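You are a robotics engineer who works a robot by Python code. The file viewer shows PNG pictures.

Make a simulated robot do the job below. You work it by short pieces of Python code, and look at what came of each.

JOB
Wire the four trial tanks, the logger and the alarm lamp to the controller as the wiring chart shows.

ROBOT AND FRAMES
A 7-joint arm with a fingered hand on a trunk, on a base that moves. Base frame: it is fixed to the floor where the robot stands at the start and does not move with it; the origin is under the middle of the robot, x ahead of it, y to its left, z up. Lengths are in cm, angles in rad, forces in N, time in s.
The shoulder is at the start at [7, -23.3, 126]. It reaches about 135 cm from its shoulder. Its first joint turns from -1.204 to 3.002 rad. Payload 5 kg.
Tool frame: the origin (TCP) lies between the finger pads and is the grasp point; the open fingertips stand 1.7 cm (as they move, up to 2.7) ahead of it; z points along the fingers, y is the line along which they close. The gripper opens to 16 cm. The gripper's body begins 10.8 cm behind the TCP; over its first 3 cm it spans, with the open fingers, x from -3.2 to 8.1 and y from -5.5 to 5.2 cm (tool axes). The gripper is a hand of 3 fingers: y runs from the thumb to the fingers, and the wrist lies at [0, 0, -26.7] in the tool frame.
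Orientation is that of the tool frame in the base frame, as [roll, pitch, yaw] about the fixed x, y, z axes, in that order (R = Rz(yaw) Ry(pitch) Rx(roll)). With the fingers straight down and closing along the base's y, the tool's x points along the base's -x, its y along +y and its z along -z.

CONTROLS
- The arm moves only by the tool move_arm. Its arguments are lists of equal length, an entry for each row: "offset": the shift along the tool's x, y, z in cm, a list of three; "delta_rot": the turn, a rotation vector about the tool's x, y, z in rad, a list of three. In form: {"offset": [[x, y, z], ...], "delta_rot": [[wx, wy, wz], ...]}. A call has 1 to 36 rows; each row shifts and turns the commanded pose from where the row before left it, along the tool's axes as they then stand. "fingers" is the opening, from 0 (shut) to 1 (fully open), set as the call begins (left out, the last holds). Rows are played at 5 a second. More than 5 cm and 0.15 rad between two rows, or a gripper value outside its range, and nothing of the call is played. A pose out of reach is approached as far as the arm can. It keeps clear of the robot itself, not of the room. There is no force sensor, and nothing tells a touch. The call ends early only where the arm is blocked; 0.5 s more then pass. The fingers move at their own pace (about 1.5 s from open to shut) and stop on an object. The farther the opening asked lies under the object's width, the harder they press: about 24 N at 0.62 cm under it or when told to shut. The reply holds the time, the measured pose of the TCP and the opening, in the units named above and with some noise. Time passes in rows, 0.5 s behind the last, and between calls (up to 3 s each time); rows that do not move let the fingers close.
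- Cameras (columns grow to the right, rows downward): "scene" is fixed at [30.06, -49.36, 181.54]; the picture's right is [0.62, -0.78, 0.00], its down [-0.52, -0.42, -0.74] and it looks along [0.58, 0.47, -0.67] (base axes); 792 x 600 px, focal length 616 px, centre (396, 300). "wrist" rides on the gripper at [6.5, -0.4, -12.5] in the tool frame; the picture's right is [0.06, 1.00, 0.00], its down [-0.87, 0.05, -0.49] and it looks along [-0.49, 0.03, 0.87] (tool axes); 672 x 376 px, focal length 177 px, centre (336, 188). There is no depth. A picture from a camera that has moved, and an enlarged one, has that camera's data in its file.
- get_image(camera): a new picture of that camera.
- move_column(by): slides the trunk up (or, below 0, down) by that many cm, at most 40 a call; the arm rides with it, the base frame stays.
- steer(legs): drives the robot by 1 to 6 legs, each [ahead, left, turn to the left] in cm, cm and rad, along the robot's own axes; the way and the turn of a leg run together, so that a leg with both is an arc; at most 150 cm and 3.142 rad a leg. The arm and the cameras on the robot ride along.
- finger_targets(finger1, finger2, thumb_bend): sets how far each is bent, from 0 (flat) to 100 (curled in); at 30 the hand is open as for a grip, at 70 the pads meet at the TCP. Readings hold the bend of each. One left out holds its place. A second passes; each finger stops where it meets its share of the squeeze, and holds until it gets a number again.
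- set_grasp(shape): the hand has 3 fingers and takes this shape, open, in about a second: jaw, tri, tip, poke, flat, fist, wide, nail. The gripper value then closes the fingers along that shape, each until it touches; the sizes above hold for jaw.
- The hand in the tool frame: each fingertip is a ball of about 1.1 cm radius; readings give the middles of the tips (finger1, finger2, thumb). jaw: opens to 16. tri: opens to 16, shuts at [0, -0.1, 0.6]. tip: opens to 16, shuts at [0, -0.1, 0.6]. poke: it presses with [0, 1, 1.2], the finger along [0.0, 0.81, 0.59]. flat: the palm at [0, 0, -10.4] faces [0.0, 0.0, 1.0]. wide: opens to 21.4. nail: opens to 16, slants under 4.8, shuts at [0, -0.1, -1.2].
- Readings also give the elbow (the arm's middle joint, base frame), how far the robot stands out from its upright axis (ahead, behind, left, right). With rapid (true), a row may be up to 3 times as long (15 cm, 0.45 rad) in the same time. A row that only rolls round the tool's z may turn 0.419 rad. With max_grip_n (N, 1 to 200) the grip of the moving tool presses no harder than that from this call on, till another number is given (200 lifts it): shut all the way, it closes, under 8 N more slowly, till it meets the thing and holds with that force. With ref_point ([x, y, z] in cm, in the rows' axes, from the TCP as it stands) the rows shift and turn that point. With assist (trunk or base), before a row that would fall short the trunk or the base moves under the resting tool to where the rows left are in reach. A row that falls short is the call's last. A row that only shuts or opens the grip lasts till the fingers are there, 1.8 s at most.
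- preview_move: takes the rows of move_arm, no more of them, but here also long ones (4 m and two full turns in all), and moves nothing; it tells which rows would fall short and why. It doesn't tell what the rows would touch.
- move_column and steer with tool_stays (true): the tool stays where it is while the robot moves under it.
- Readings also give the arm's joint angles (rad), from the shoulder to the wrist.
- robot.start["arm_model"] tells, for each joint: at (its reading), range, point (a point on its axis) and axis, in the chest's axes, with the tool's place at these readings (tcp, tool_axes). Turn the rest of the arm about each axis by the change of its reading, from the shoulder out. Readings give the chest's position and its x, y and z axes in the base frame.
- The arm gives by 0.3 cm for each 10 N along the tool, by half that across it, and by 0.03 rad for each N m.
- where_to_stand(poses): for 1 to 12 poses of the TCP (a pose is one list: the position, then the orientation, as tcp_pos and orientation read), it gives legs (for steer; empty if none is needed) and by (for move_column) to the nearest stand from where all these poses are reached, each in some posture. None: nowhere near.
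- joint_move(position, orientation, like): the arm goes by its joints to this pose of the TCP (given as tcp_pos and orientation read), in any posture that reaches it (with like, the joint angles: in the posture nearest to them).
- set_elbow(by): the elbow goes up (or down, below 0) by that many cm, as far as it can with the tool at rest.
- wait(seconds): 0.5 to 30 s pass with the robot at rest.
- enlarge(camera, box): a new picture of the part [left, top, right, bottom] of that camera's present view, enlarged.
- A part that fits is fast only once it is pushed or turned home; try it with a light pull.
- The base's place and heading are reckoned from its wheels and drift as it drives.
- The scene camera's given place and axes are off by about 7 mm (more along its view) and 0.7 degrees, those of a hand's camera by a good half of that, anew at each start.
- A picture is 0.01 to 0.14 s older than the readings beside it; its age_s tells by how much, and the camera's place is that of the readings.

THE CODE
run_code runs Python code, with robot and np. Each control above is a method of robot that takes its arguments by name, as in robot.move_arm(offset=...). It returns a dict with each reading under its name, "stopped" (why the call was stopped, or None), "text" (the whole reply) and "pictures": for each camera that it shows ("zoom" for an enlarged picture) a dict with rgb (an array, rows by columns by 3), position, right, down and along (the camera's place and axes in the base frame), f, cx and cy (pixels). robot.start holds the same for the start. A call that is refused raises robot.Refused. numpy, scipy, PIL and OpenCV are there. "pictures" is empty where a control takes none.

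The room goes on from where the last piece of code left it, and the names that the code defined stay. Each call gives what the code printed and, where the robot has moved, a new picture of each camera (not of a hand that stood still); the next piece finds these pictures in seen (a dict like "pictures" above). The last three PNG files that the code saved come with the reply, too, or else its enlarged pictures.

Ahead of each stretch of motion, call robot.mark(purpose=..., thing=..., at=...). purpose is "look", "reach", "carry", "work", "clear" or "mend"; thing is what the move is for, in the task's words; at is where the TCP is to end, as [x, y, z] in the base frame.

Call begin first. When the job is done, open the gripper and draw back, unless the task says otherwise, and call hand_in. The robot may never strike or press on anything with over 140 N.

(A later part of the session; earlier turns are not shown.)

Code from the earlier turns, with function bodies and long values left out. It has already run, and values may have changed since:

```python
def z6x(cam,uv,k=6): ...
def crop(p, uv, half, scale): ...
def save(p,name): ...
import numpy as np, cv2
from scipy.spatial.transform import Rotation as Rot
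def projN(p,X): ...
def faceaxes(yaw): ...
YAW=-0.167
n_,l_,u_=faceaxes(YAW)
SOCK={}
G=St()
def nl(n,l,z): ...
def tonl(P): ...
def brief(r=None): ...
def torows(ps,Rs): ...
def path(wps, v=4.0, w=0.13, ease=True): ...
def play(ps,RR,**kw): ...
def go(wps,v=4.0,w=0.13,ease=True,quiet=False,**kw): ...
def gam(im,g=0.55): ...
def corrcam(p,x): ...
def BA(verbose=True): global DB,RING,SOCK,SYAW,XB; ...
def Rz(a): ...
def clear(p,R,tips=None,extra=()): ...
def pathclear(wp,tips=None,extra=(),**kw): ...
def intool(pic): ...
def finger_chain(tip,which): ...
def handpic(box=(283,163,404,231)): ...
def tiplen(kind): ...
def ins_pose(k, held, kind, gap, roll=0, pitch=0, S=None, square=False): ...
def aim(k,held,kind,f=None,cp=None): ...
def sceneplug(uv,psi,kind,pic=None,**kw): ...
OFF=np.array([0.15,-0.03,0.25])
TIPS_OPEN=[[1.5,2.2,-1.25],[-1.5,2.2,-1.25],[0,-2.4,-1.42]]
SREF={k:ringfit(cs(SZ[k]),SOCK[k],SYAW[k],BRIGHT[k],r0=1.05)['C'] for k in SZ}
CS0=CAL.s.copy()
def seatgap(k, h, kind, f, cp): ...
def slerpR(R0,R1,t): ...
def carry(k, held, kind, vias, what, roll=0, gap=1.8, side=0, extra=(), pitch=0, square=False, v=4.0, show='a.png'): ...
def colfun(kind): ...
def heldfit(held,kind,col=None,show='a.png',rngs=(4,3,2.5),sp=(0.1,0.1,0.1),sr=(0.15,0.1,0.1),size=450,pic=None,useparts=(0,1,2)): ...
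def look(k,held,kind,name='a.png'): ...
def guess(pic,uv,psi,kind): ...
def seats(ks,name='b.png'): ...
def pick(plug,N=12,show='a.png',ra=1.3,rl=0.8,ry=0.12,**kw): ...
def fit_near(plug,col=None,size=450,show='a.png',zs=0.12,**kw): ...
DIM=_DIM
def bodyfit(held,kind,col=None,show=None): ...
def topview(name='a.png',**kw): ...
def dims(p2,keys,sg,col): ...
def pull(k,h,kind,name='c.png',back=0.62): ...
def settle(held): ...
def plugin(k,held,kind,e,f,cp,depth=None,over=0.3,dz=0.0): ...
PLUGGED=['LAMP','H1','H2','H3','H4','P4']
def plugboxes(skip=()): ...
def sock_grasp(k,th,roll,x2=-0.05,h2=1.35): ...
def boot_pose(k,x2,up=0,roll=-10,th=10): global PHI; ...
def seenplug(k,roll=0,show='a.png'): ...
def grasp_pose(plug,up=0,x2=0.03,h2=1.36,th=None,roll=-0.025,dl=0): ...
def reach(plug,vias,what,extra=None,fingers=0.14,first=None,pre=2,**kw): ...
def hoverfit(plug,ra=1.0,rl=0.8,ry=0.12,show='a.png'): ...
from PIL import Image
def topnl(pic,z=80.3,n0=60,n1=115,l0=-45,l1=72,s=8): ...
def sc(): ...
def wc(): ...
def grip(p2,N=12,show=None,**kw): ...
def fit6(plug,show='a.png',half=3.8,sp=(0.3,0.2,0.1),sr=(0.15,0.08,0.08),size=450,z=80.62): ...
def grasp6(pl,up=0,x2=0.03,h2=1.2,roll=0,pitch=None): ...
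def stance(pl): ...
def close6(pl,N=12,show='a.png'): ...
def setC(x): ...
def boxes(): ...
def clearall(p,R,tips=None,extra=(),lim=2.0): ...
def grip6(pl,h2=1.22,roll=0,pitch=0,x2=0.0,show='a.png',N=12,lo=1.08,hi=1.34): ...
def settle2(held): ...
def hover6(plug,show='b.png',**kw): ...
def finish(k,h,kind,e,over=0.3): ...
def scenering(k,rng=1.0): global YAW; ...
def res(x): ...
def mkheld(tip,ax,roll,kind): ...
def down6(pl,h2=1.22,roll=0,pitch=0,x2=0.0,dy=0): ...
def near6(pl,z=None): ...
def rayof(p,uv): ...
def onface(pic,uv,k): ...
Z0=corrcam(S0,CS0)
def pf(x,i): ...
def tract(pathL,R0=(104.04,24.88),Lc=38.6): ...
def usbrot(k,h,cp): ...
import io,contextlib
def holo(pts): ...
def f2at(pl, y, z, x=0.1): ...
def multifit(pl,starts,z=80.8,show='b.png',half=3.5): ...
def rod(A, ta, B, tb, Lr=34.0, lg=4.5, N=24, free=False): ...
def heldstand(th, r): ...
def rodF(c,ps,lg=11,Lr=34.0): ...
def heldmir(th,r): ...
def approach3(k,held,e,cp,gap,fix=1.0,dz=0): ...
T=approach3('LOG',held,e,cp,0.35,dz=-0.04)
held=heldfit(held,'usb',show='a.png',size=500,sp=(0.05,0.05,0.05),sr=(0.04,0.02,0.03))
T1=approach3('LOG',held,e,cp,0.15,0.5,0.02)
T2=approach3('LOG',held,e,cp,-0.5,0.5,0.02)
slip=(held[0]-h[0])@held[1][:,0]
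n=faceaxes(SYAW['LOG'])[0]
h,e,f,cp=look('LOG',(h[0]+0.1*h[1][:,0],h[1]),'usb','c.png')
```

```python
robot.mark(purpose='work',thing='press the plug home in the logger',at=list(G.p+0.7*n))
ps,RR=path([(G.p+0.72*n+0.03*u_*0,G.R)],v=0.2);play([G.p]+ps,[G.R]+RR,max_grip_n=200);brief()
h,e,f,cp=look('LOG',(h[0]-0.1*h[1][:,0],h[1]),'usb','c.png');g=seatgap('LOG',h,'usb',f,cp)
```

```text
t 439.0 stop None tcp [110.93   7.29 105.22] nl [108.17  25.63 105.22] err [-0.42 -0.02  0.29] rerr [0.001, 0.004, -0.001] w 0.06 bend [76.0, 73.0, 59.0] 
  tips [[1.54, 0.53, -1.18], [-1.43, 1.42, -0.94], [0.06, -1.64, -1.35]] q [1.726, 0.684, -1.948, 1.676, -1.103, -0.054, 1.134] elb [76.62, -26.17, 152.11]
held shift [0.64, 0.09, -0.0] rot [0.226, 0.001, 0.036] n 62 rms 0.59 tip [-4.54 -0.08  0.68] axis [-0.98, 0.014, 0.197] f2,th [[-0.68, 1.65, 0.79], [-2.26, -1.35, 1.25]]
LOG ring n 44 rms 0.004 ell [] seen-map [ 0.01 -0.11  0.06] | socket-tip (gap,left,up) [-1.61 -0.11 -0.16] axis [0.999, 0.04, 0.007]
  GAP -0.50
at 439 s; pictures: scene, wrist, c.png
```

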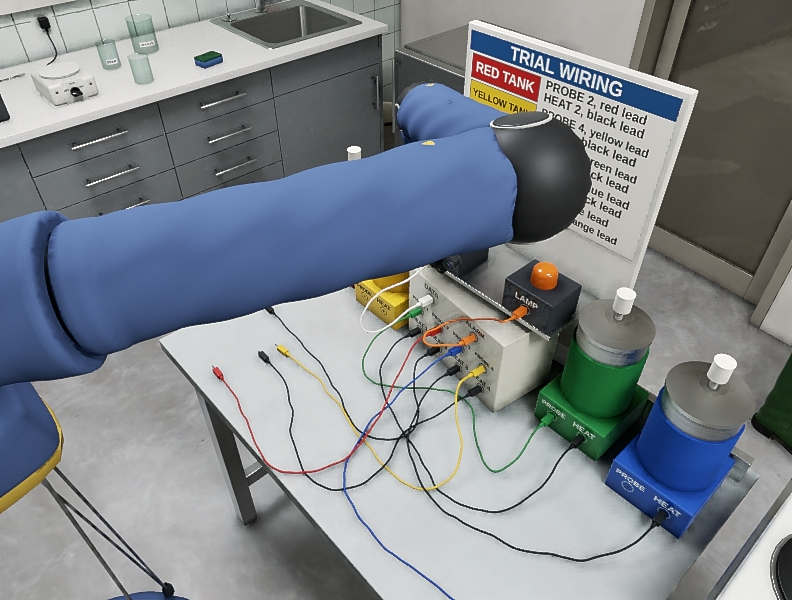

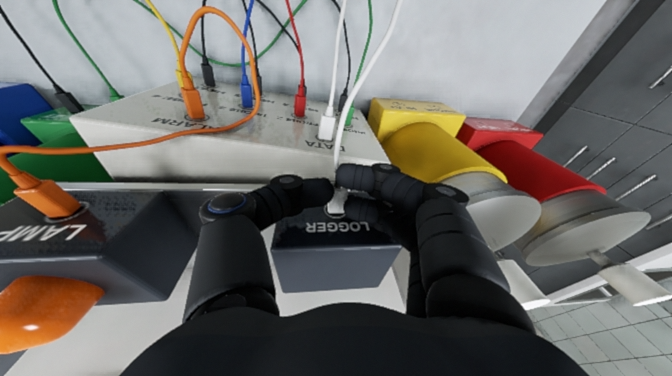

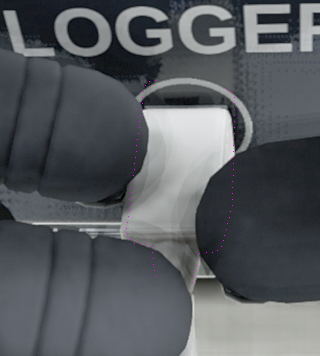

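```python
PLUGGED.append('LOG');G.last='LOG'
bl=dict(c=nl(88.7,60.3,80.6),psi=YAW+np.pi/2-0.04,kind='heat')
p,R=grasp_pose(bl,up=3.0);R0=G.R.copy();pb=G.p-0.5*n
wp=[(pb+nl(-1.0,0,2.8),R0,1.3),(nl(99,36,109.5),slerpR(R0,R,0.2)),(nl(91,53,97),slerpR(R0,R,0.75)),(p+3.5*u_,slerpR(R0,R,0.97),3.5),(p-OFF,R,2.0)]
p_keep=G.p.copy();G.p=pb;pc=pathclear(wp,TIPS_OPEN,extra=plugboxes(['LOG']));ps,RR=path(wp);G.p=p_keep;print(pc);assert pc[0]>0
off,rot=torows(ps[:36],RR[:36]);assert 'every row is in reach' in robot.preview_move(offset=off,delta_rot=rot)['text']
robot.mark(purpose='reach',thing='black lead of HEAT 2, free plug',at=list(grasp_pose(bl)[0]))
play([pb,pb]+ps,[R0,R0]+RR,fingers=0.14,max_grip_n=200);brief()
seats(['LOG','DATA','LAMP'],'c.png');p6=hover6(bl)
```

```text
(0.73, 'log', [-1.5, 2.2, -1.2])
t 444.0 stop None tcp [97.1  43.72 83.6 ] nl [88.48 59.25 83.6 ] err [ 0.02 -0.01  0.41] rerr [0.003, -0.0, -0.002] w 2.35 bend [70.0, 70.0, 55.0] 
  tips [[1.53, 2.14, -1.2], [-1.54, 2.2, -1.2], [0.05, -2.32, -1.25]] q [1.536, 0.124, -2.143, 1.545, -0.817, -0.033, -0.082] elb [87.13, 2.77, 142.92]
LOG gap 0.11 roll 0.03 pitch -0.021 yaw 0.012 n 64 rms 0.39
DATA gap 0.02 roll -0.00 pitch -0.011 yaw 0.010 n 67 rms 0.24
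LAMP gap -0.00 roll -0.18 pitch 0.000 yaw 0.002 n 75 rms 0.41
plug [97.511, 44.874, 1.369, 80.577] nl [88.69 60.46 80.58] n 129 rms 0.36 sdz 0.04
held shift [0.03, 0.01, -0.04] rot [-0.006, -0.001, -0.0] n 133 rms 0.23 tip [-2.98 -0.49  3.64] axis [-0.975, -0.131, 0.177] f2,th [[-0.25, 2.44, 4.46], [-1.22, -2.25, 4.31]]
world nl [88.69 60.49 80.54] roll -0.006 pitch(nose down) -0.001 psi 1.369
at 444 s; pictures: scene, wrist, c.png, b.png
```

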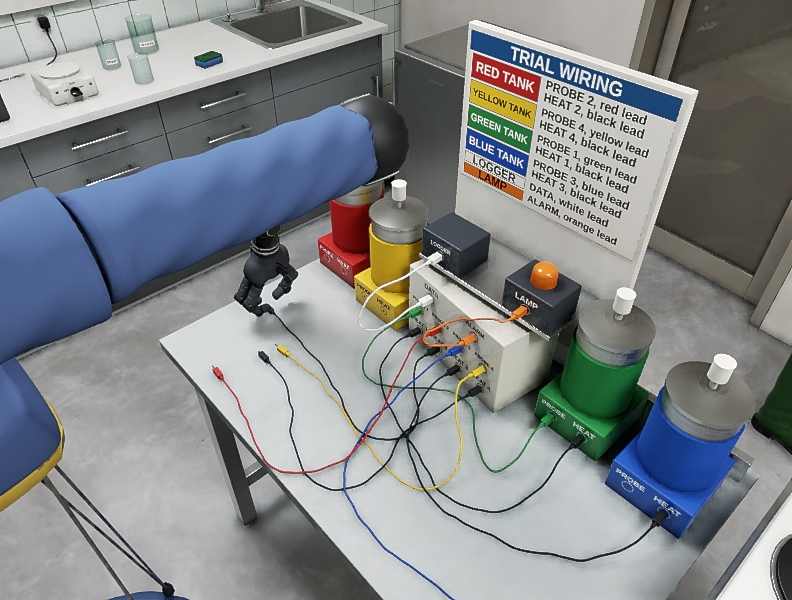

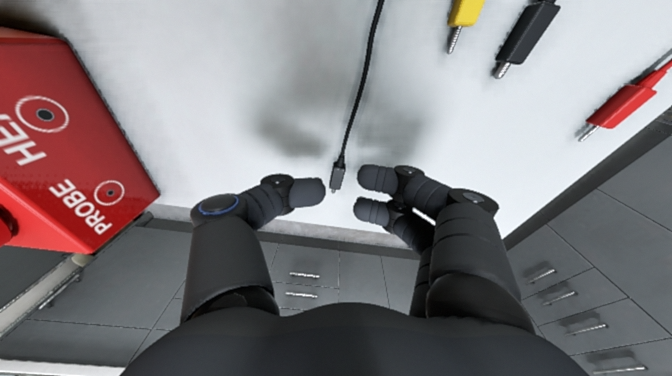

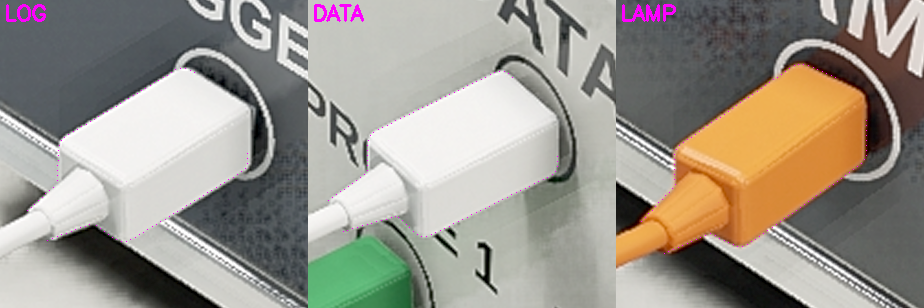

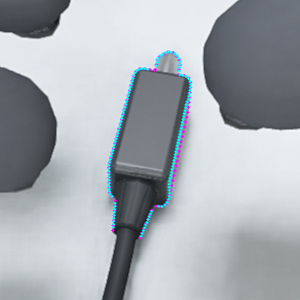

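```python
for k in ('LOG','DATA','LAMP'):
    pic,f=scenering(k,0.4);print(k,f['n'],'%.3f'%f['rms'],'r %.2f'%f['r'],(tonl(f['C'])-tonl(SREF[k])).round(3))
ims=[]
for k in ('LOG','DATA'):
    pic=corrcam(z6x('scene',projN(Z0,SREF[k])),CS0);q=crop(pic,projN(pic,SREF[k]-0.6*n_),45,7);ims.append(gam(q['rgb'],0.8))
save(np.hstack(ims),'a.png')
```

```text
LOG 51 0.003 r 1.05 [-0. -0.  0.]
DATA 58 0.007 r 1.05 [ 0.  0. -0.]
LAMP 64 0.005 r 1.05 [-0. -0. -0.]
at 444 s; pictures: a.png
```

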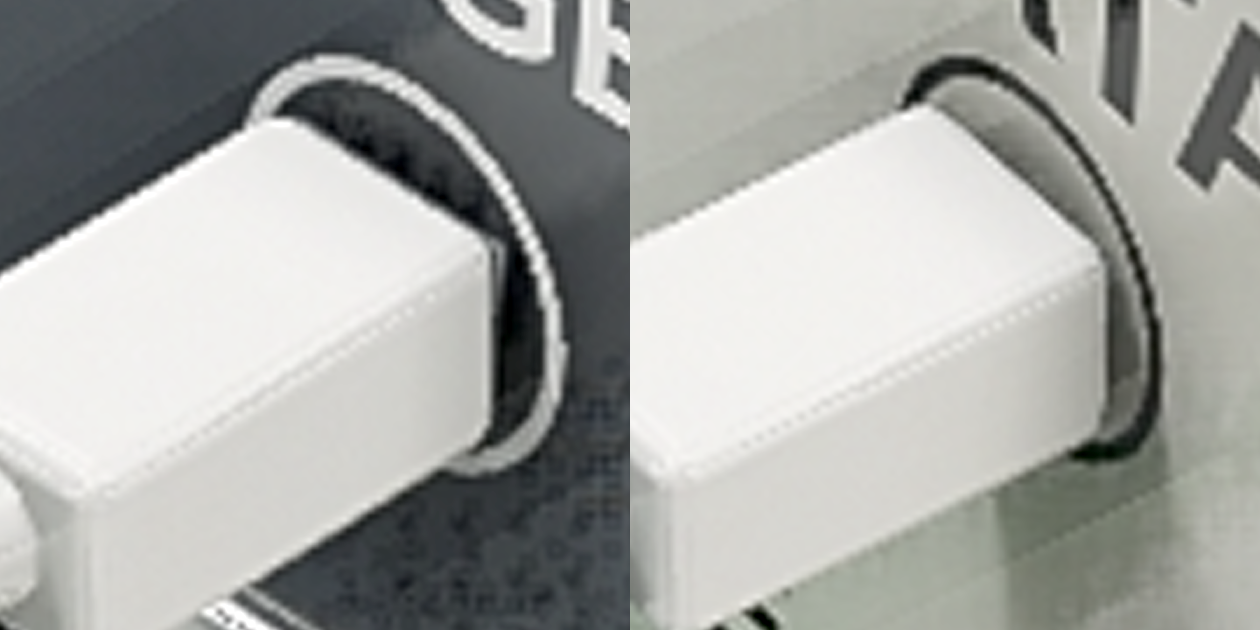

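```python
p6['c'][2]=80.56
p7=down6(p6,h2=1.25,x2=0.03)
assert -0.25<G.S[1][0]<0.2 and 1.06<G.S[1][2]<1.36 and abs(G.S[1][1]+G.S[2][1])<0.9
held=settle2(close6(p7))
for ro in (-15,-10,-5,0): print(ro,{k:v[0] for k,v in clearall(*ins_pose('RH',held,'heat',-0.96,roll=np.radians(ro)),TIPS_OPEN,extra=plugboxes(),lim=2.5).items()})
```

```text
z 80.40 rms 0.59 n 144 stance [[-3.1, 2.07, 0.64], [-0.11, 2.56, 1.11], [-1.09, -2.12, 1.32]]
z 80.47 rms 0.61 n 144 stance [[-3.04, 2.08, 0.54], [-0.05, 2.58, 1.02], [-1.03, -2.11, 1.25]]
z 80.56 rms 0.25 n 142 stance [[-3.0, 2.04, 0.6], [-0.02, 2.53, 1.13], [-0.94, -2.17, 0.99]]
held shift [0.01, 0.0, -0.01] rot [0.002, -0.001, -0.0] n 144 rms 0.25 tip [-3.31 -0.62  0.32] axis [-0.975, -0.141, 0.174] f2,th [[-0.02, 2.53, 1.13], [-0.95, -2.17, 1.01]]
world nl [88.67 60.36 80.55] roll -0.005 pitch(nose down) 0.003 psi 1.367
stance [[-3.01, 2.04, 0.61], [-0.02, 2.53, 1.13], [-0.95, -2.17, 1.01]]
t 446.7 bend [74.0, 74.0, 59.0] tips [[1.53, 1.19, -1.22], [-1.53, 1.36, -1.26], [-0.02, -1.63, -1.39]] w 0.61
held shift [0.04, 0.21, -0.05] rot [-0.061, -0.006, 0.026] n 95 rms 0.41 tip [-3.37 -0.35  0.37] axis [-0.979, -0.115, 0.168] f2,th [[0.08, 1.41, 1.35], [-1.07, -1.73, 1.09]]
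-15 {'R': 0.25, 'Y': 1.51}
-10 {'R': 0.25, 'Y': 0.82}
-5 {'R': 0.25, 'Y': 0.13}
0 {'R': 0.25, 'Y': -0.52, 'Ycyl': 2.48}
at 447 s; pictures: scene, wrist, b.png, a.png
```

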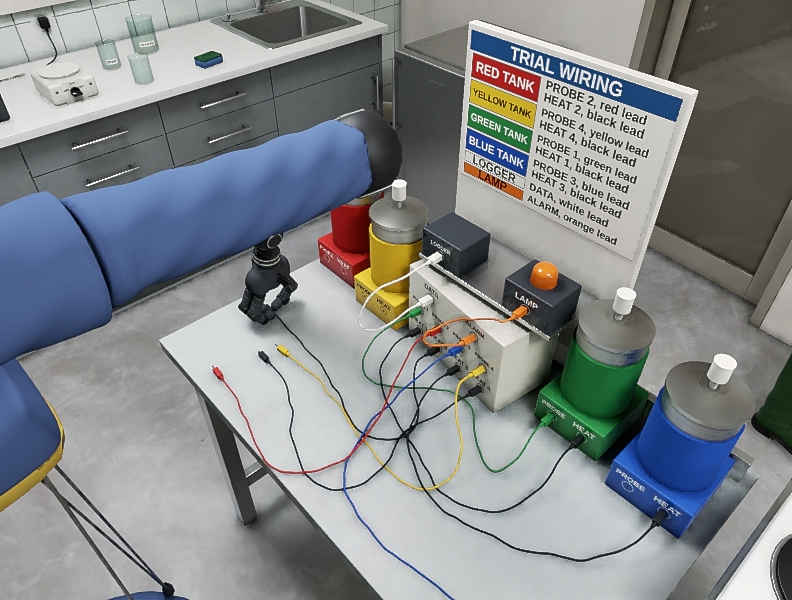

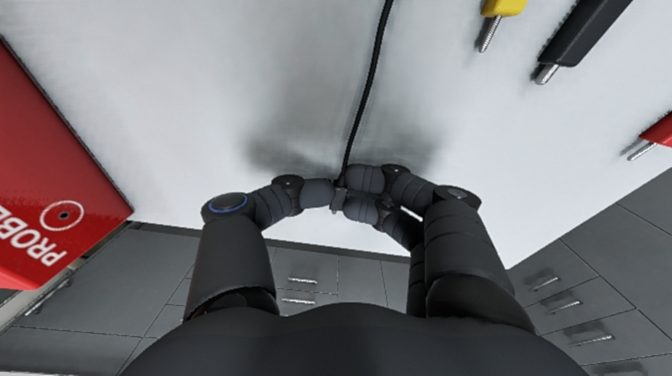

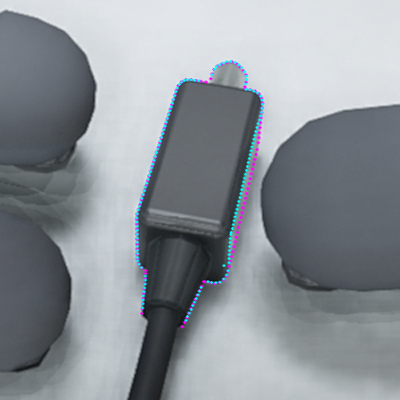

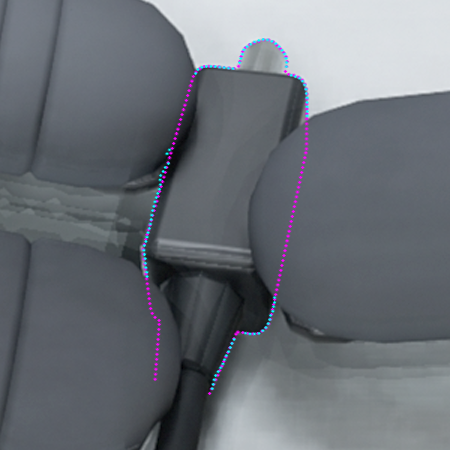

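```python
def refit(k,held,kind,show='a.png'):
    tl={'heat':3.5,'probe':3.8}[kind];out=[]
    for hh in [held]+[mkheld([-tl,-0.3,tz],[-0.975,-0.08,az],ro,kind) for tz,az,ro in ((0.8,0.24,-0.3),(0.6,0.19,-0.45),(0.4,0.17,-0.1))]:
        with contextlib.redirect_stdout(io.StringIO()) as s:
            hq=heldfit(hh,kind,sp=(0.1,0.1,0.1),sr=(0.1,0.05,0.06),show='t.png',size=420)
        out.append((G.info['rms']/G.info['n'],hq,dict(G.info),s.getvalue(),np.array(Image.open('t.png'))))
    print([(o[2]['n'],round(o[2]['rms'],2)) for o in out]);o=min(out,key=lambda x:x[0]);print(o[3],end='');G.info=o[2];save(o[4],show);save(np.zeros((4,4,3),np.uint8),'t.png')
    import os;os.remove('t.png')
    return (o[1],)+aim(k,o[1],kind)
held,e,f,cp=carry('RH',held,'heat',[(90.5,58.5,86.5,0.35),(95.5,57,87,0.88)],'black lead of HEAT 2',roll=-13,side=0.3,extra=plugboxes())
held,e,f,cp=refit('RH',held,'heat')
```

```text
home (0.14, 'R', [-1.5, 1.4, -1.3])
path (2.8, 'Y', [0.0, -6.0, -5.0])
t 454.3 stop None tcp [111.7   38.67  83.76] nl [103.72  56.7   83.76] err [ 0.11 -0.01  0.16] rerr [0.002, 0.006, 0.004] w 0.48 bend [74.0, 73.0, 59.0] 
  tips [[1.49, 1.15, -1.19], [-1.53, 1.36, -1.26], [-0.06, -1.55, -1.29]] q [1.461, -0.096, -2.08, 1.021, -1.258, -0.08, 1.23] elb [86.27, 15.23, 138.05]
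held shift [0.01, 0.02, -0.11] rot [-0.122, -0.009, 0.025] n 73 rms 0.34 tip [-3.34 -0.25  0.58] axis [-0.98, -0.071, 0.187] f2,th [[0.13, 1.04, 1.78], [-1.11, -1.81, 0.8]]
RH ring n 90 rms 0.002 ell [-0.004, -0.0] seen-map [0.1  0.01 0.02] | socket-tip (gap,left,up) [ 2.04 -0.14  0.16] axis [1.0, 0.029, -0.008]
[(72, 0.33), (70, 0.32), (73, 0.34), (72, 0.34)]
held shift [-0.19, 0.01, 0.04] rot [0.025, -0.059, -0.009] n 70 rms 0.32 tip [-3.36 -0.25  0.58] axis [-0.981, -0.072, 0.18] f2,th [[0.12, 1.02, 1.81], [-1.12, -1.82, 0.81]]
RH ring n 90 rms 0.002 ell [-0.004, -0.0] seen-map [0.1  0.01 0.03] | socket-tip (gap,left,up) [ 2.03 -0.14  0.17] axis [1.0, 0.03, -0.001]
at 455 s; pictures: scene, wrist, a.png
```

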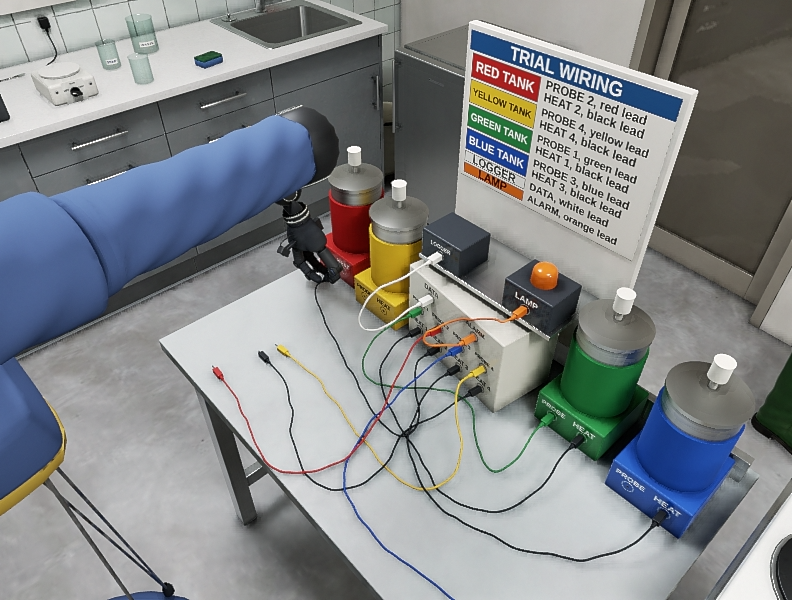

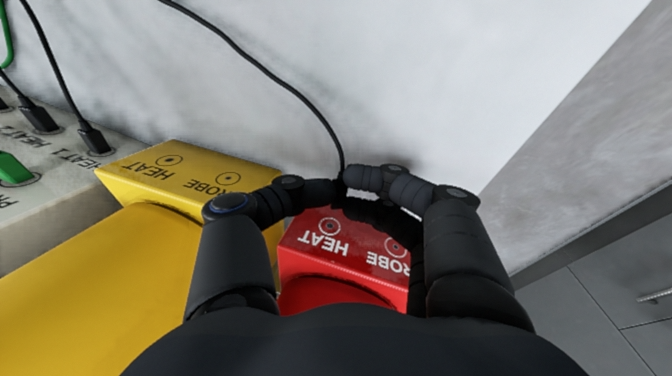

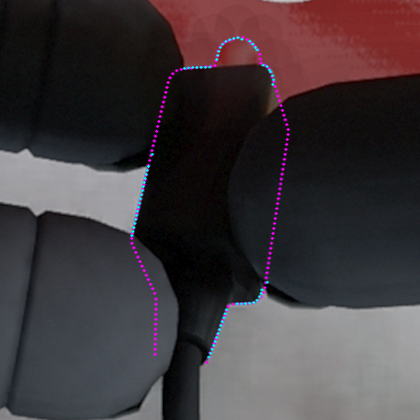

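```python
h,g=plugin('RH',held,'heat',e,f,cp,over=0.35)
```

```text
t 456.3 stop None tcp [113.89  38.22  84.07] nl [105.95  56.62  84.07] err [-0.01  0.01  0.31] rerr [0.001, 0.007, 0.007] w 0.47 bend [74.0, 73.0, 59.0] 
  tips [[1.49, 1.15, -1.19], [-1.53, 1.36, -1.26], [-0.06, -1.55, -1.29]] q [1.452, -0.117, -2.084, 0.934, -1.26, -0.054, 1.187] elb [85.99, 16.35, 137.75]
held shift [-0.01, 0.04, -0.01] rot [0.102, 0.005, 0.024] n 52 rms 0.45 tip [-3.34 -0.16  0.63] axis [-0.981, -0.05, 0.19] f2,th [[0.15, 1.16, 1.71], [-1.15, -1.74, 1.0]]
RH ring n 43 rms 0.005 ell [] seen-map [ 0.2  -0.13 -0.07] | socket-tip (gap,left,up) [-0.19 -0.09 -0.03] axis [0.999, 0.029, -0.017]
t 458.1 stop None tcp [114.83  38.03  83.85] nl [106.91  56.59  83.85] err [-0.17  0.08  0.11] rerr [0.001, 0.007, 0.007] w 0.22 bend [74.0, 73.0, 60.0] 
  tips [[1.52, 1.11, -1.12], [-1.52, 1.33, -1.02], [-0.06, -1.55, -1.29]] q [1.447, -0.124, -2.087, 0.897, -1.257, -0.044, 1.162] elb [85.88, 16.99, 137.28]
held shift [-0.05, 0.01, -0.01] rot [0.027, 0.003, 0.01] n 48 rms 0.43 tip [-3.29 -0.13  0.64] axis [-0.98, -0.041, 0.194] f2,th [[0.24, 1.2, 1.45], [-1.12, -1.71, 1.05]]
RH ring n 26 rms 0.003 ell [] seen-map [ 0.22 -0.08 -0.15] | socket-tip (gap,left,up) [-0.89 -0.1  -0.02] axis [0.999, 0.036, -0.021]
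  GAP 0.01
t 459.4 stop None tcp [114.79  38.02  83.86] nl [106.87  56.57  83.86] err [ 0.4  -0.04  0.12] rerr [0.004, 0.003, -0.001] w 0.33 bend [74.0, 73.0, 60.0] 
  tips [[1.52, 1.11, -1.12], [-1.52, 1.33, -1.02], [-0.06, -1.55, -1.29]] q [1.449, -0.119, -2.082, 0.911, -1.258, -0.052, 1.178] elb [86.04, 16.82, 137.38]
held shift [-0.14, 0.01, -0.0] rot [-0.025, 0.002, 0.005] n 44 rms 0.45 tip [-3.3  -0.11  0.65] axis [-0.98, -0.036, 0.197] f2,th [[0.23, 1.15, 1.49], [-1.15, -1.74, 1.01]]
RH ring n 27 rms 0.003 ell [] seen-map [ 0.29 -0.05 -0.16] | socket-tip (gap,left,up) [-0.89 -0.07  0.  ] axis [0.999, 0.031, -0.023]
  GAP 0.04
at 459 s; pictures: scene, wrist, b.png, c.png
```

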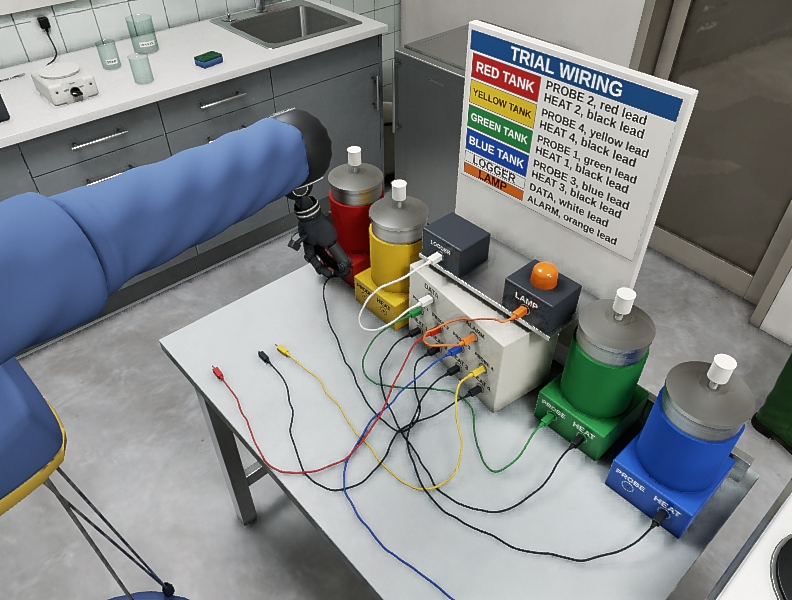

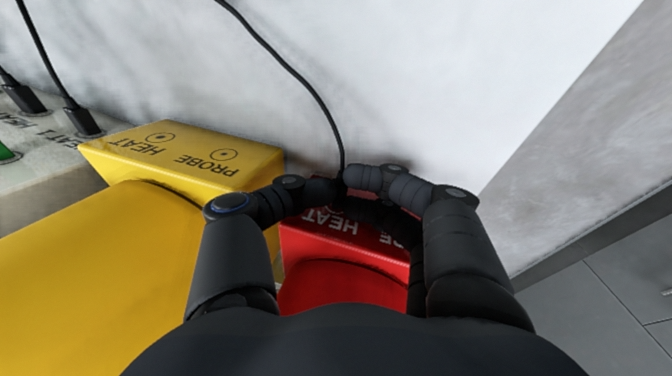

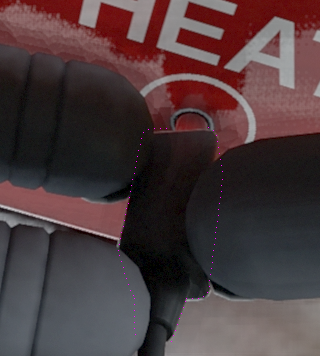

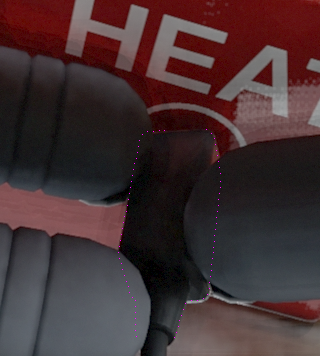

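```python
PLUGGED.append('RH');G.last='RH'
Sp=robot.get_image(camera='scene')['pictures']['scene']
yl=sceneplug((283,351),YAW+np.pi/2,'probe',pic=Sp,show=None);cl=sceneplug((263,356),YAW+np.pi/2,'heat',pic=Sp,show=None);rl=sceneplug((218,372),YAW+np.pi/2,'probe',pic=Sp,show=None)
print((cl['c']-yl['c'])@Rz(yl['psi']),(yl['c']-cl['c'])@Rz(cl['psi']))
save(topnl(sc(),n0=62,n1=112,l0=0,l1=70,s=11),'a.png')
pic=handpic((255,150,435,250));q=intool(pic);im=gam(pic['rgb'],0.5).copy()
tips=G.r['fingertips'];print(tips)
for t,w,xf in ((tips[0],'f',2.75),(tips[2],'th',1.3)):
    a,dj,kn,b=finger_chain(t,w);print(dj)
    for ang in np.linspace(0,2*np.pi,40):
        u,v=projN(q,np.array([xf,dj[1]+1.2*np.cos(ang),dj[2]+1.2*np.sin(ang)]));cv2.circle(im,(int(u),int(v)),1,(255,0,255),-1)
save(im,'b.png')
```

```text
plug [89.796, 32.093, 1.491, 80.61] nl [83.21 46.57 80.61] n 75 rms 0.24 sdz 0.00
plug [85.732, 33.97, 1.393, 80.61] nl [78.89 47.75 80.61] n 66 rms 0.17 sdz 0.00
plug [76.176, 38.144, 1.347, 80.61] nl [68.78 50.28 80.61] n 70 rms 0.36 sdz 0.00
[1.55 4.2  0.  ] [-1.13 -4.33 -0.  ]
[[1.52, 1.11, -1.12], [-1.52, 1.33, -1.02], [-0.06, -1.55, -1.29]]
[ 1.52  3.76 -1.82]
[ 0.   -3.65 -1.84]
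at 459 s; pictures: a.png, b.png
```

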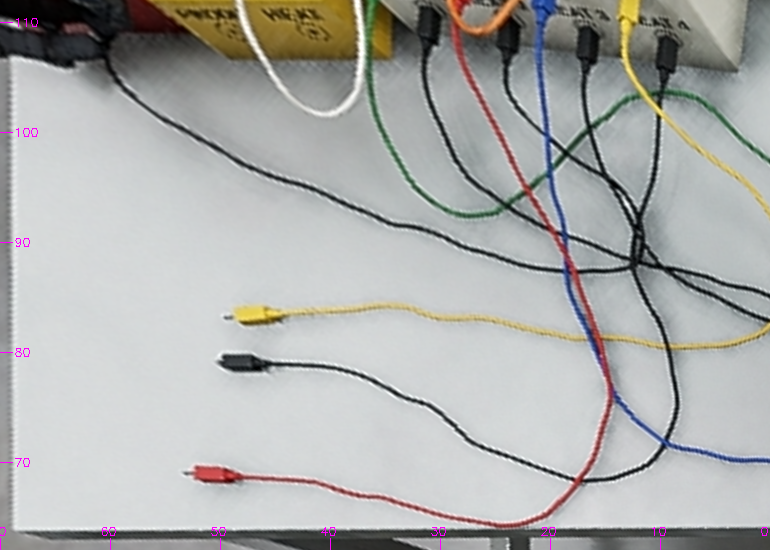

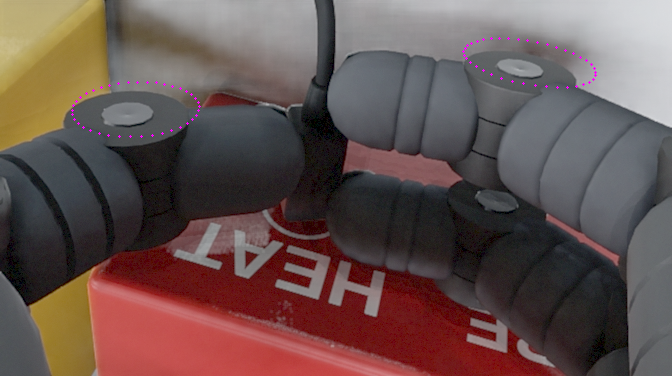

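```python
reach(yl,[(98,56,91,0.2),(86,48,89,0.8)],'yellow lead, free plug',fingers=0.12)
p6=hover6(yl);seats(['RH'],'c.png')
```

```text
path (0.31, 'R', [-1.5, 2.2, -1.2]) grasp (15.3, 'Y', [0.0, -6.4, -5.0])
t 464.9 stop None tcp [89.54 30.99 83.45] nl [83.14 45.44 83.45] err [ 0.02 -0.09  0.25] rerr [0.001, 0.003, 0.001] w 1.87 bend [71.0, 71.0, 57.0] 
  tips [[1.52, 1.97, -1.11], [-1.51, 1.98, -1.22], [0.06, -2.17, -1.35]] q [1.562, 0.356, -2.178, 1.829, -0.803, -0.145, -0.229] elb [84.69, -9.84, 143.29]
plug [89.772, 32.045, 1.493, 80.436] nl [83.2  46.52 80.44] n 141 rms 0.49 sdz 0.04
held shift [-0.01, -0.0, 0.02] rot [0.014, 0.006, 0.001] n 144 rms 0.51 tip [-3.32 -0.58  3.64] axis [-0.975, -0.133, 0.179] f2,th [[-0.19, 2.36, 4.37], [-1.19, -1.97, 4.38]]
world nl [83.2  46.51 80.46] roll 0.014 pitch(nose down) 0.006 psi 1.494
RH gap -0.00 roll -0.47 pitch -0.022 yaw 0.019 n 55 rms 0.34
at 465 s; pictures: scene, wrist, b.png, c.png
```

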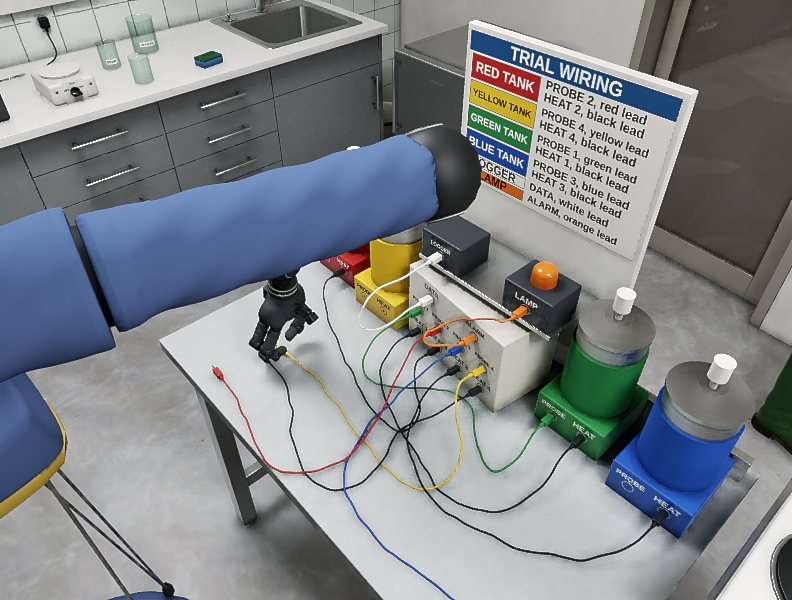

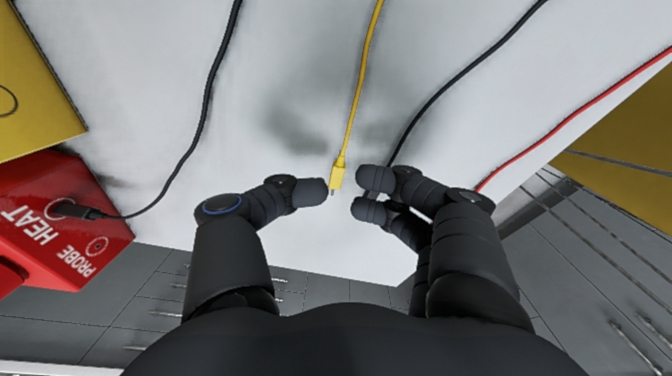

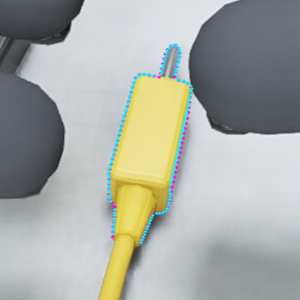

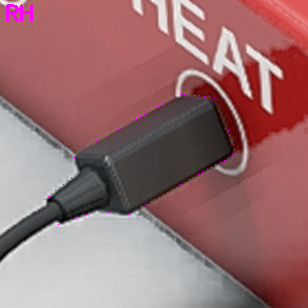

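```python
import inspect
print(p6)
print(tonl(G.p), PLUGGED)
```

```text
{'c': array([89.77, 32.03, 80.46]), 'psi': np.float64(1.494020502300692), 'kind': 'probe', 'pics': [{'position': array([90.57, 21.57, 95.51]), 'right': array([-0.99, -0.12, -0.04]), 'down': array([-0.12,  0.77,  0.63]), 'along': array([-0.05,  0.62, -0.78]), 'f': 843.7, 'cx': 334.1, 'cy': 239.9, 'age_s': 0.028, 'rgb': array([[[189, 197, 200],
        [187, 195, 199],
        [188, 196, 200],
        ...,
        [ 27,  31,  35],
        [ 82,  89,  92],
        [134, 143, 147]],

       [[190, 197, 201],
        [190, 198, 202],
        [189, 197, 201],
        ...,
        [ 55,  61,  63],
        [107, 114, 117],
        [126, 136, 139]],

       [[189, 197, 200],
        [188, 196, 200],
        [190, 198, 202],
        ...,
        [ 78,  85,  87],
        [108, 117, 120],
        [121, 130, 133]],

       ...,

       [[ 39,  44,  48],
        [ 14,  18,  21],
        [ 16,  20,  24],
        ...,
        [  6,   5,   4],
        [  6,   5,   4],
        [  6,   6,   6]],

       [[ 39,  42,  48],
        [ 14,  17,  22],
        [ 16,  19,  24],
        ...,
        [  6,   6,   4],
        [  7,   6,   5],
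        [  6,   6,   5]],

       [[ 41,  43,  49],
        [ 20,  22,  26],
        [ 13,  17,  20],
        ...,
        [  6,   6,   5],
        [  5,   5,   4],
        [  6,   6,   5]]], shape=(376, 672, 3), dtype=uint8), 'g2.5': array([[[200.46, 207.27, 210.37],
        [200.43, 207.26, 210.34],
        [200.35, 207.21, 210.26],
        ...,
        [ 80.3 ,  86.33,  89.47],
        [ 92.61,  99.13, 102.23],
        [ 99.81, 106.61, 109.7 ]],

       [[200.49, 207.32, 210.44],
        [200.45, 207.3 , 210.4 ],
        [200.37, 207.25, 210.33],
        ...,
        [ 82.38,  88.53,  91.65],
        [ 94.47, 101.1 , 104.2 ],
        [101.48, 108.38, 111.47]],

       [[200.55, 207.4 , 210.55],
        [200.5 , 207.38, 210.51],
        [200.42, 207.32, 210.44],
        ...,
        [ 86.15,  92.5 ,  95.62],
        [ 97.78, 104.56, 107.69],
        [104.41, 111.45, 114.58]],

       ...,

       [[ 41.93,  46.12,  51.93],
        [ 43.34,  47.58,  53.53],
        [ 46.02,  50.36,  56.61],
        ...,
        [ 12.32,  12.16,  10.46],
        [ 12.38,  12.1 ,  10.5 ],
        [ 12.41,  12.06,  10.53]],

       [[ 43.1 ,  47.28,  53.1 ],
        [ 44.34,  48.57,  54.53],
        [ 46.79,  51.11,  57.34],
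        ...,
        [ 12.39,  12.25,  10.36],
        [ 12.47,  12.18,  10.43],
        [ 12.51,  12.14,  10.46]],

       [[ 43.66,  47.82,  53.65],
        [ 44.83,  49.04,  55.  ],
        [ 47.17,  51.46,  57.69],
        ...,
        [ 12.41,  12.31,  10.31],
        [ 12.51,  12.24,  10.4 ],
        [ 12.55,  12.19,  10.44]]], shape=(376, 672, 3)), 'g': array([[[200.56, 207.18, 210.04],
        [199.91, 206.65, 209.87],
        [199.89, 206.7 , 209.88],
        ...,
        [ 56.92,  62.11,  65.98],
        [104.62, 111.47, 114.77],
        [140.63, 148.64, 151.93]],

       [[201.02, 207.42, 210.51],
        [200.73, 207.4 , 210.68],
        [200.54, 207.41, 210.59],
        ...,
        [ 74.69,  80.71,  83.48],
        [116.28, 123.53, 126.35],
        [139.85, 148.21, 151.1 ]],

       [[200.61, 207.38, 210.36],
        [200.55, 207.32, 210.57],
        [200.79, 207.63, 210.85],
        ...,
        [ 94.  , 100.96, 103.38],
        [123.17, 131.11, 133.79],
        [136.63, 145.02, 147.78]],

       ...,

       [[ 50.18,  55.34,  60.3 ],
        [ 33.36,  38.34,  43.36],
        [ 34.81,  39.5 ,  45.02],
        ...,
        [ 13.03,  11.44,   9.46],
        [ 13.01,  11.42,  10.07],
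        [ 13.03,  12.31,  11.69]],

       [[ 50.45,  54.26,  60.44],
        [ 33.7 ,  37.87,  43.76],
        [ 33.99,  38.5 ,  44.24],
        ...,
        [ 12.94,  12.47,   9.94],
        [ 13.04,  12.2 ,  10.32],
        [ 12.84,  12.53,  11.08]],

       [[ 52.4 ,  55.1 ,  61.55],
        [ 36.08,  39.48,  45.03],
        [ 32.99,  37.64,  42.52],
        ...,
        [ 12.29,  12.49,  10.45],
        [ 12.13,  11.93,  10.09],
        [ 12.49,  12.41,  10.68]]], shape=(376, 672, 3))}], 'R': array([[ 0.08, -1.  ,  0.01],
       [ 1.  ,  0.08,  0.  ],
       [-0.01,  0.01,  1.  ]]), 'pitch': np.float64(0.00591251225987155), 'hh': (array([-0.6 , -0.21,  3.14]), array([[-0.97, -0.14, -0.18],
       [-0.13,  0.99, -0.04],
       [ 0.18, -0.01, -0.98]]))}
[83.11 45.52 83.2 ] ['LAMP', 'H1', 'H2', 'H3', 'H4', 'P4', 'P3', 'P1', 'ALARM', 'GP', 'GH', 'BH', 'P2', 'DATA', 'LOG', 'RH']
at 465 s; pictures: none, as the robot has not moved
```

```python
s=robot.get_image(camera='scene')['pictures']['scene'];w=robot.get_image(camera='wrist')['pictures']['wrist']
save(s['rgb'],'a.png');save(w['rgb'],'b.png')
```

```text
at 465 s; pictures: a.png, b.png
```

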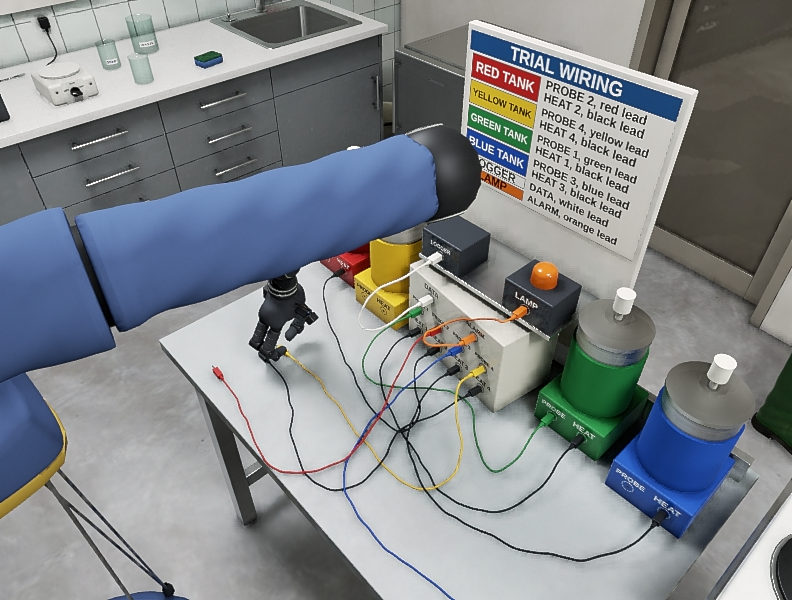

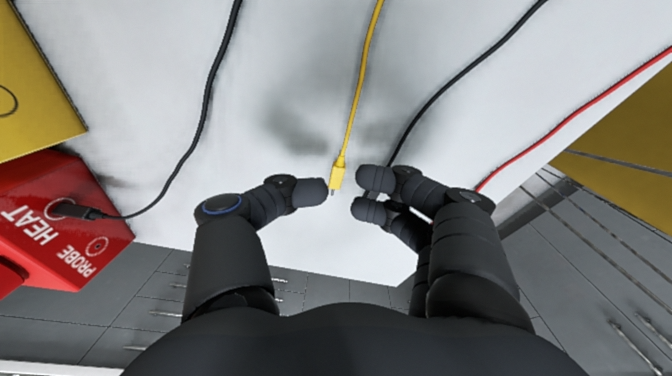

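```python
p7=down6(p6,h2=1.25,x2=-0.08)
print(G.S, p7['c'])
```

```text
z 80.55 rms 0.31 n 155 stance [[-3.08, 1.74, 0.65], [-0.17, 2.11, 1.23], [-1.11, -2.15, 1.15]]
z 80.57 rms 0.32 n 154 stance [[-3.07, 1.75, 0.62], [-0.16, 2.12, 1.21], [-1.1, -2.15, 1.14]]
z 80.59 rms 0.31 n 152 stance [[-3.05, 1.76, 0.59], [-0.15, 2.13, 1.19], [-1.09, -2.14, 1.12]]
held shift [-0.01, -0.0, 0.01] rot [-0.0, 0.002, 0.0] n 154 rms 0.31 tip [-3.82 -0.6   0.53] axis [-0.973, -0.143, 0.182] f2,th [[-0.16, 2.12, 1.22], [-1.1, -2.15, 1.14]]
world nl [83.21 46.44 80.56] roll -0.020 pitch(nose down) 0.005 psi 1.494
stance [[-3.07, 1.75, 0.63], [-0.16, 2.12, 1.22], [-1.1, -2.15, 1.14]]
[[-3.07  1.75  0.63]
 [-0.16  2.12  1.22]
 [-1.1  -2.15  1.14]] [89.77 31.96 80.56]
at 467 s; pictures: scene, wrist, b.png
```

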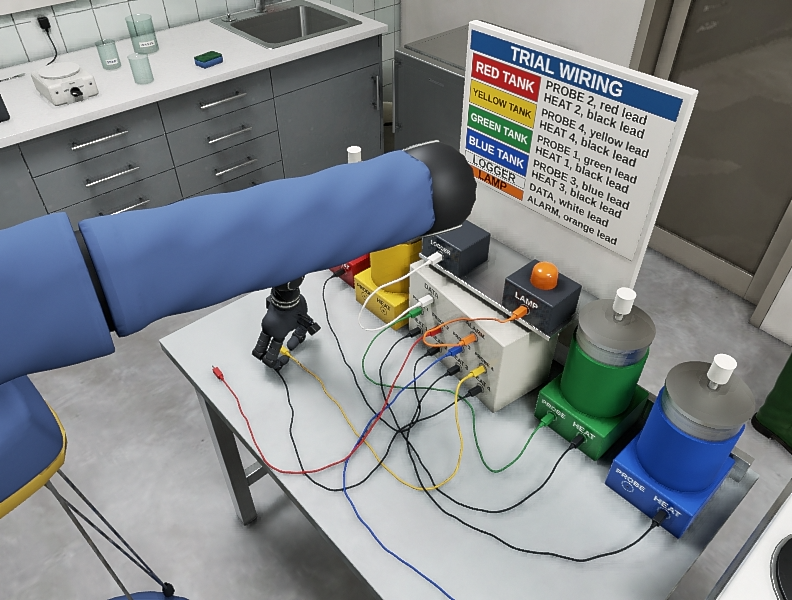

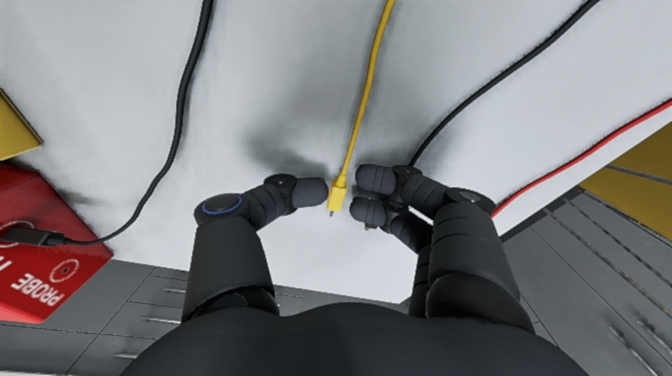

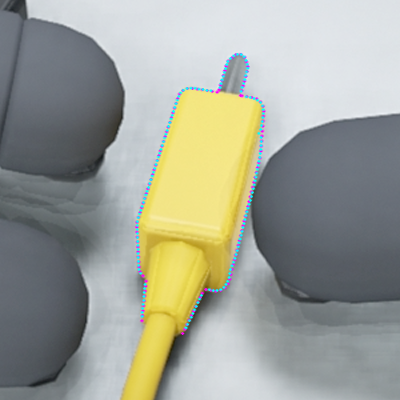

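```python
held=settle2(close6(p7))
k='YP';kind='probe'
print(G.r['opening'] if 'opening' in G.r else G.r.keys())
for roll in (0,-3,3):
    print(roll, clear(*ins_pose(k,held,kind,-DIM[kind]['pl'],roll=np.radians(roll)),extra=plugboxes()))
save(topnl(sc(),60,125,-10,75,8),'b.png')
```

```text
t 467.7 bend [74.0, 73.0, 59.0] tips [[1.46, 1.28, -1.17], [-1.52, 1.3, -1.19], [-0.02, -1.66, -1.45]] w 0.66
held shift [0.04, 0.13, 0.19] rot [-0.091, -0.004, 0.047] n 101 rms 0.33 tip [-3.93 -0.35  0.35] axis [-0.979, -0.097, 0.182] f2,th [[-0.01, 1.28, 1.2], [-1.24, -1.8, 0.9]]
dict_keys(['stopped', 'text', 'clock', 'tcp_pos', 'orientation', 'grip_width', 'shape', 'bend', 'fingertips', 'joint angles', 'elbow', "joints allow a turn about the tool's z of", 'trunk travel left (down, up)', 'robot x, y, heading', 'stands out', 'chest position', 'chest axes', 'pictures'])
0 (0.21, 'Y', [-1.5, 1.3, -1.2])
-3 (0.21, 'Y', [-1.5, 1.3, -1.2])
3 (0.22, 'Y', [-1.5, 1.3, -1.2])
Traceback (most recent call last):
  File "code213", line 7, in <module>
    save(topnl(sc(),60,125,-10,75,8),'b.png')
         ~~~~~^^^^^^^^^^^^^^^^^^^^^^
  File "code99", line 4, in topnl
    im=cv2.remap(pic['rgb'],uv[...,0],uv[...,1],cv2.INTER_CUBIC)
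cv2.error: OpenCV(4.12.0) /io/opencv/modules/imgproc/src/imgwarp.cpp:1703: error: (-215:Assertion failed) !_map1.empty() in function 'remap'
at 471 s; pictures: scene, wrist, a.png
```

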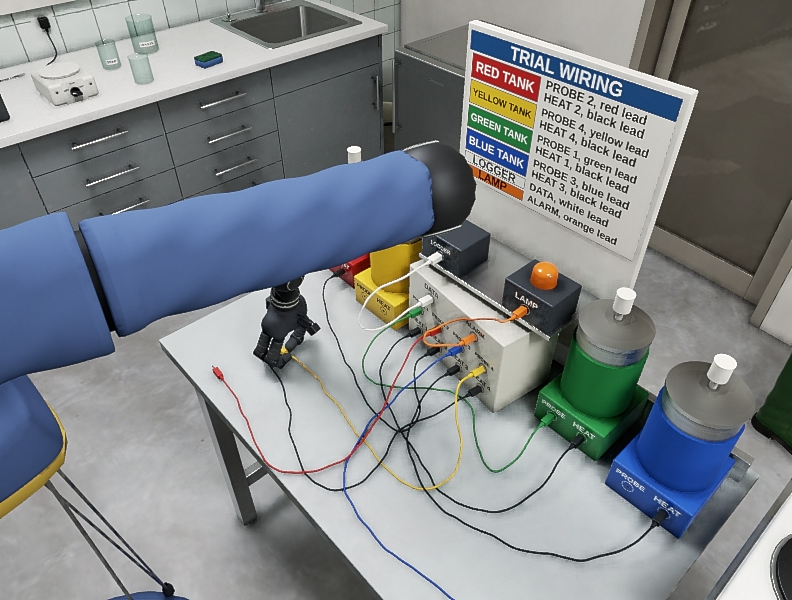

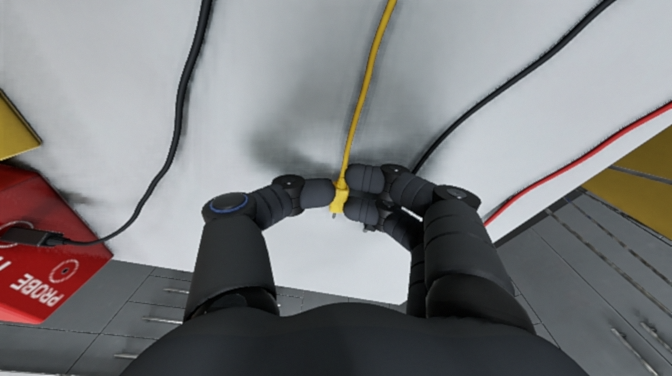

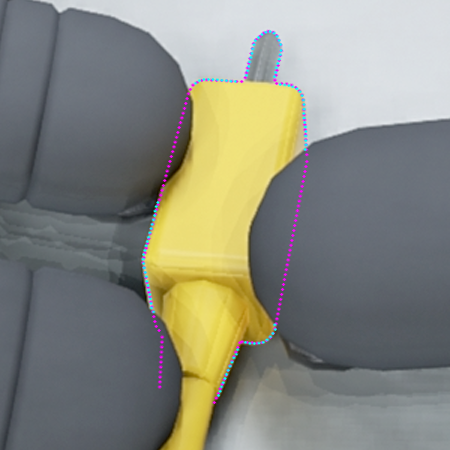

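```python
held,e,f,cp=carry(k,held,kind,[(86,45,88,0.3),(92,44.5,88.5,0.75)],'yellow probe lead',roll=0,extra=plugboxes())
held,e,f,cp=refit(k,held,kind)
```

```text
home (0.21, 'Y', [-1.5, 1.3, -1.2])
path (3.56, 'Y', [-1.5, 1.3, -1.2])
t 478.3 stop None tcp [106.92  28.04  83.46] nl [100.77  45.42  83.46] err [ 0.09 -0.02  0.04] rerr [0.001, 0.003, 0.002] w 0.5 bend [74.0, 73.0, 60.0] 
  tips [[1.45, 1.09, -1.19], [-1.52, 1.3, -1.19], [0.01, -1.53, -1.28]] q [1.449, 0.293, -1.969, 1.48, -1.086, -0.283, 1.271] elb [85.2, -6.2, 137.99]
held shift [0.04, 0.04, -0.03] rot [0.12, -0.005, -0.012] n 93 rms 0.46 tip [-3.94 -0.3   0.49] axis [-0.976, -0.091, 0.198] f2,th [[-0.05, 1.27, 1.25], [-1.31, -1.66, 0.86]]
YP ring n 90 rms 0.001 ell [-0.001, 0.0] seen-map [-0.02 -0.12  0.08] | socket-tip (gap,left,up) [ 1.84 -0.03  0.13] axis [1.0, -0.009, 0.004]
[(84, 0.44), (82, 0.42), (83, 0.42), (83, 0.43)]
held shift [0.09, 0.03, 0.03] rot [0.247, 0.034, 0.033] n 83 rms 0.42 tip [-3.88 -0.21  0.72] axis [-0.971, -0.059, 0.232] f2,th [[-0.03, 1.08, 1.53], [-1.37, -1.73, 0.73]]
YP ring n 90 rms 0.001 ell [-0.001, 0.0] seen-map [-0.02 -0.12  0.08] | socket-tip (gap,left,up) [ 1.86 -0.12  0.36] axis [0.999, 0.022, -0.032]
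at 480 s; pictures: scene, wrist, a.png
```

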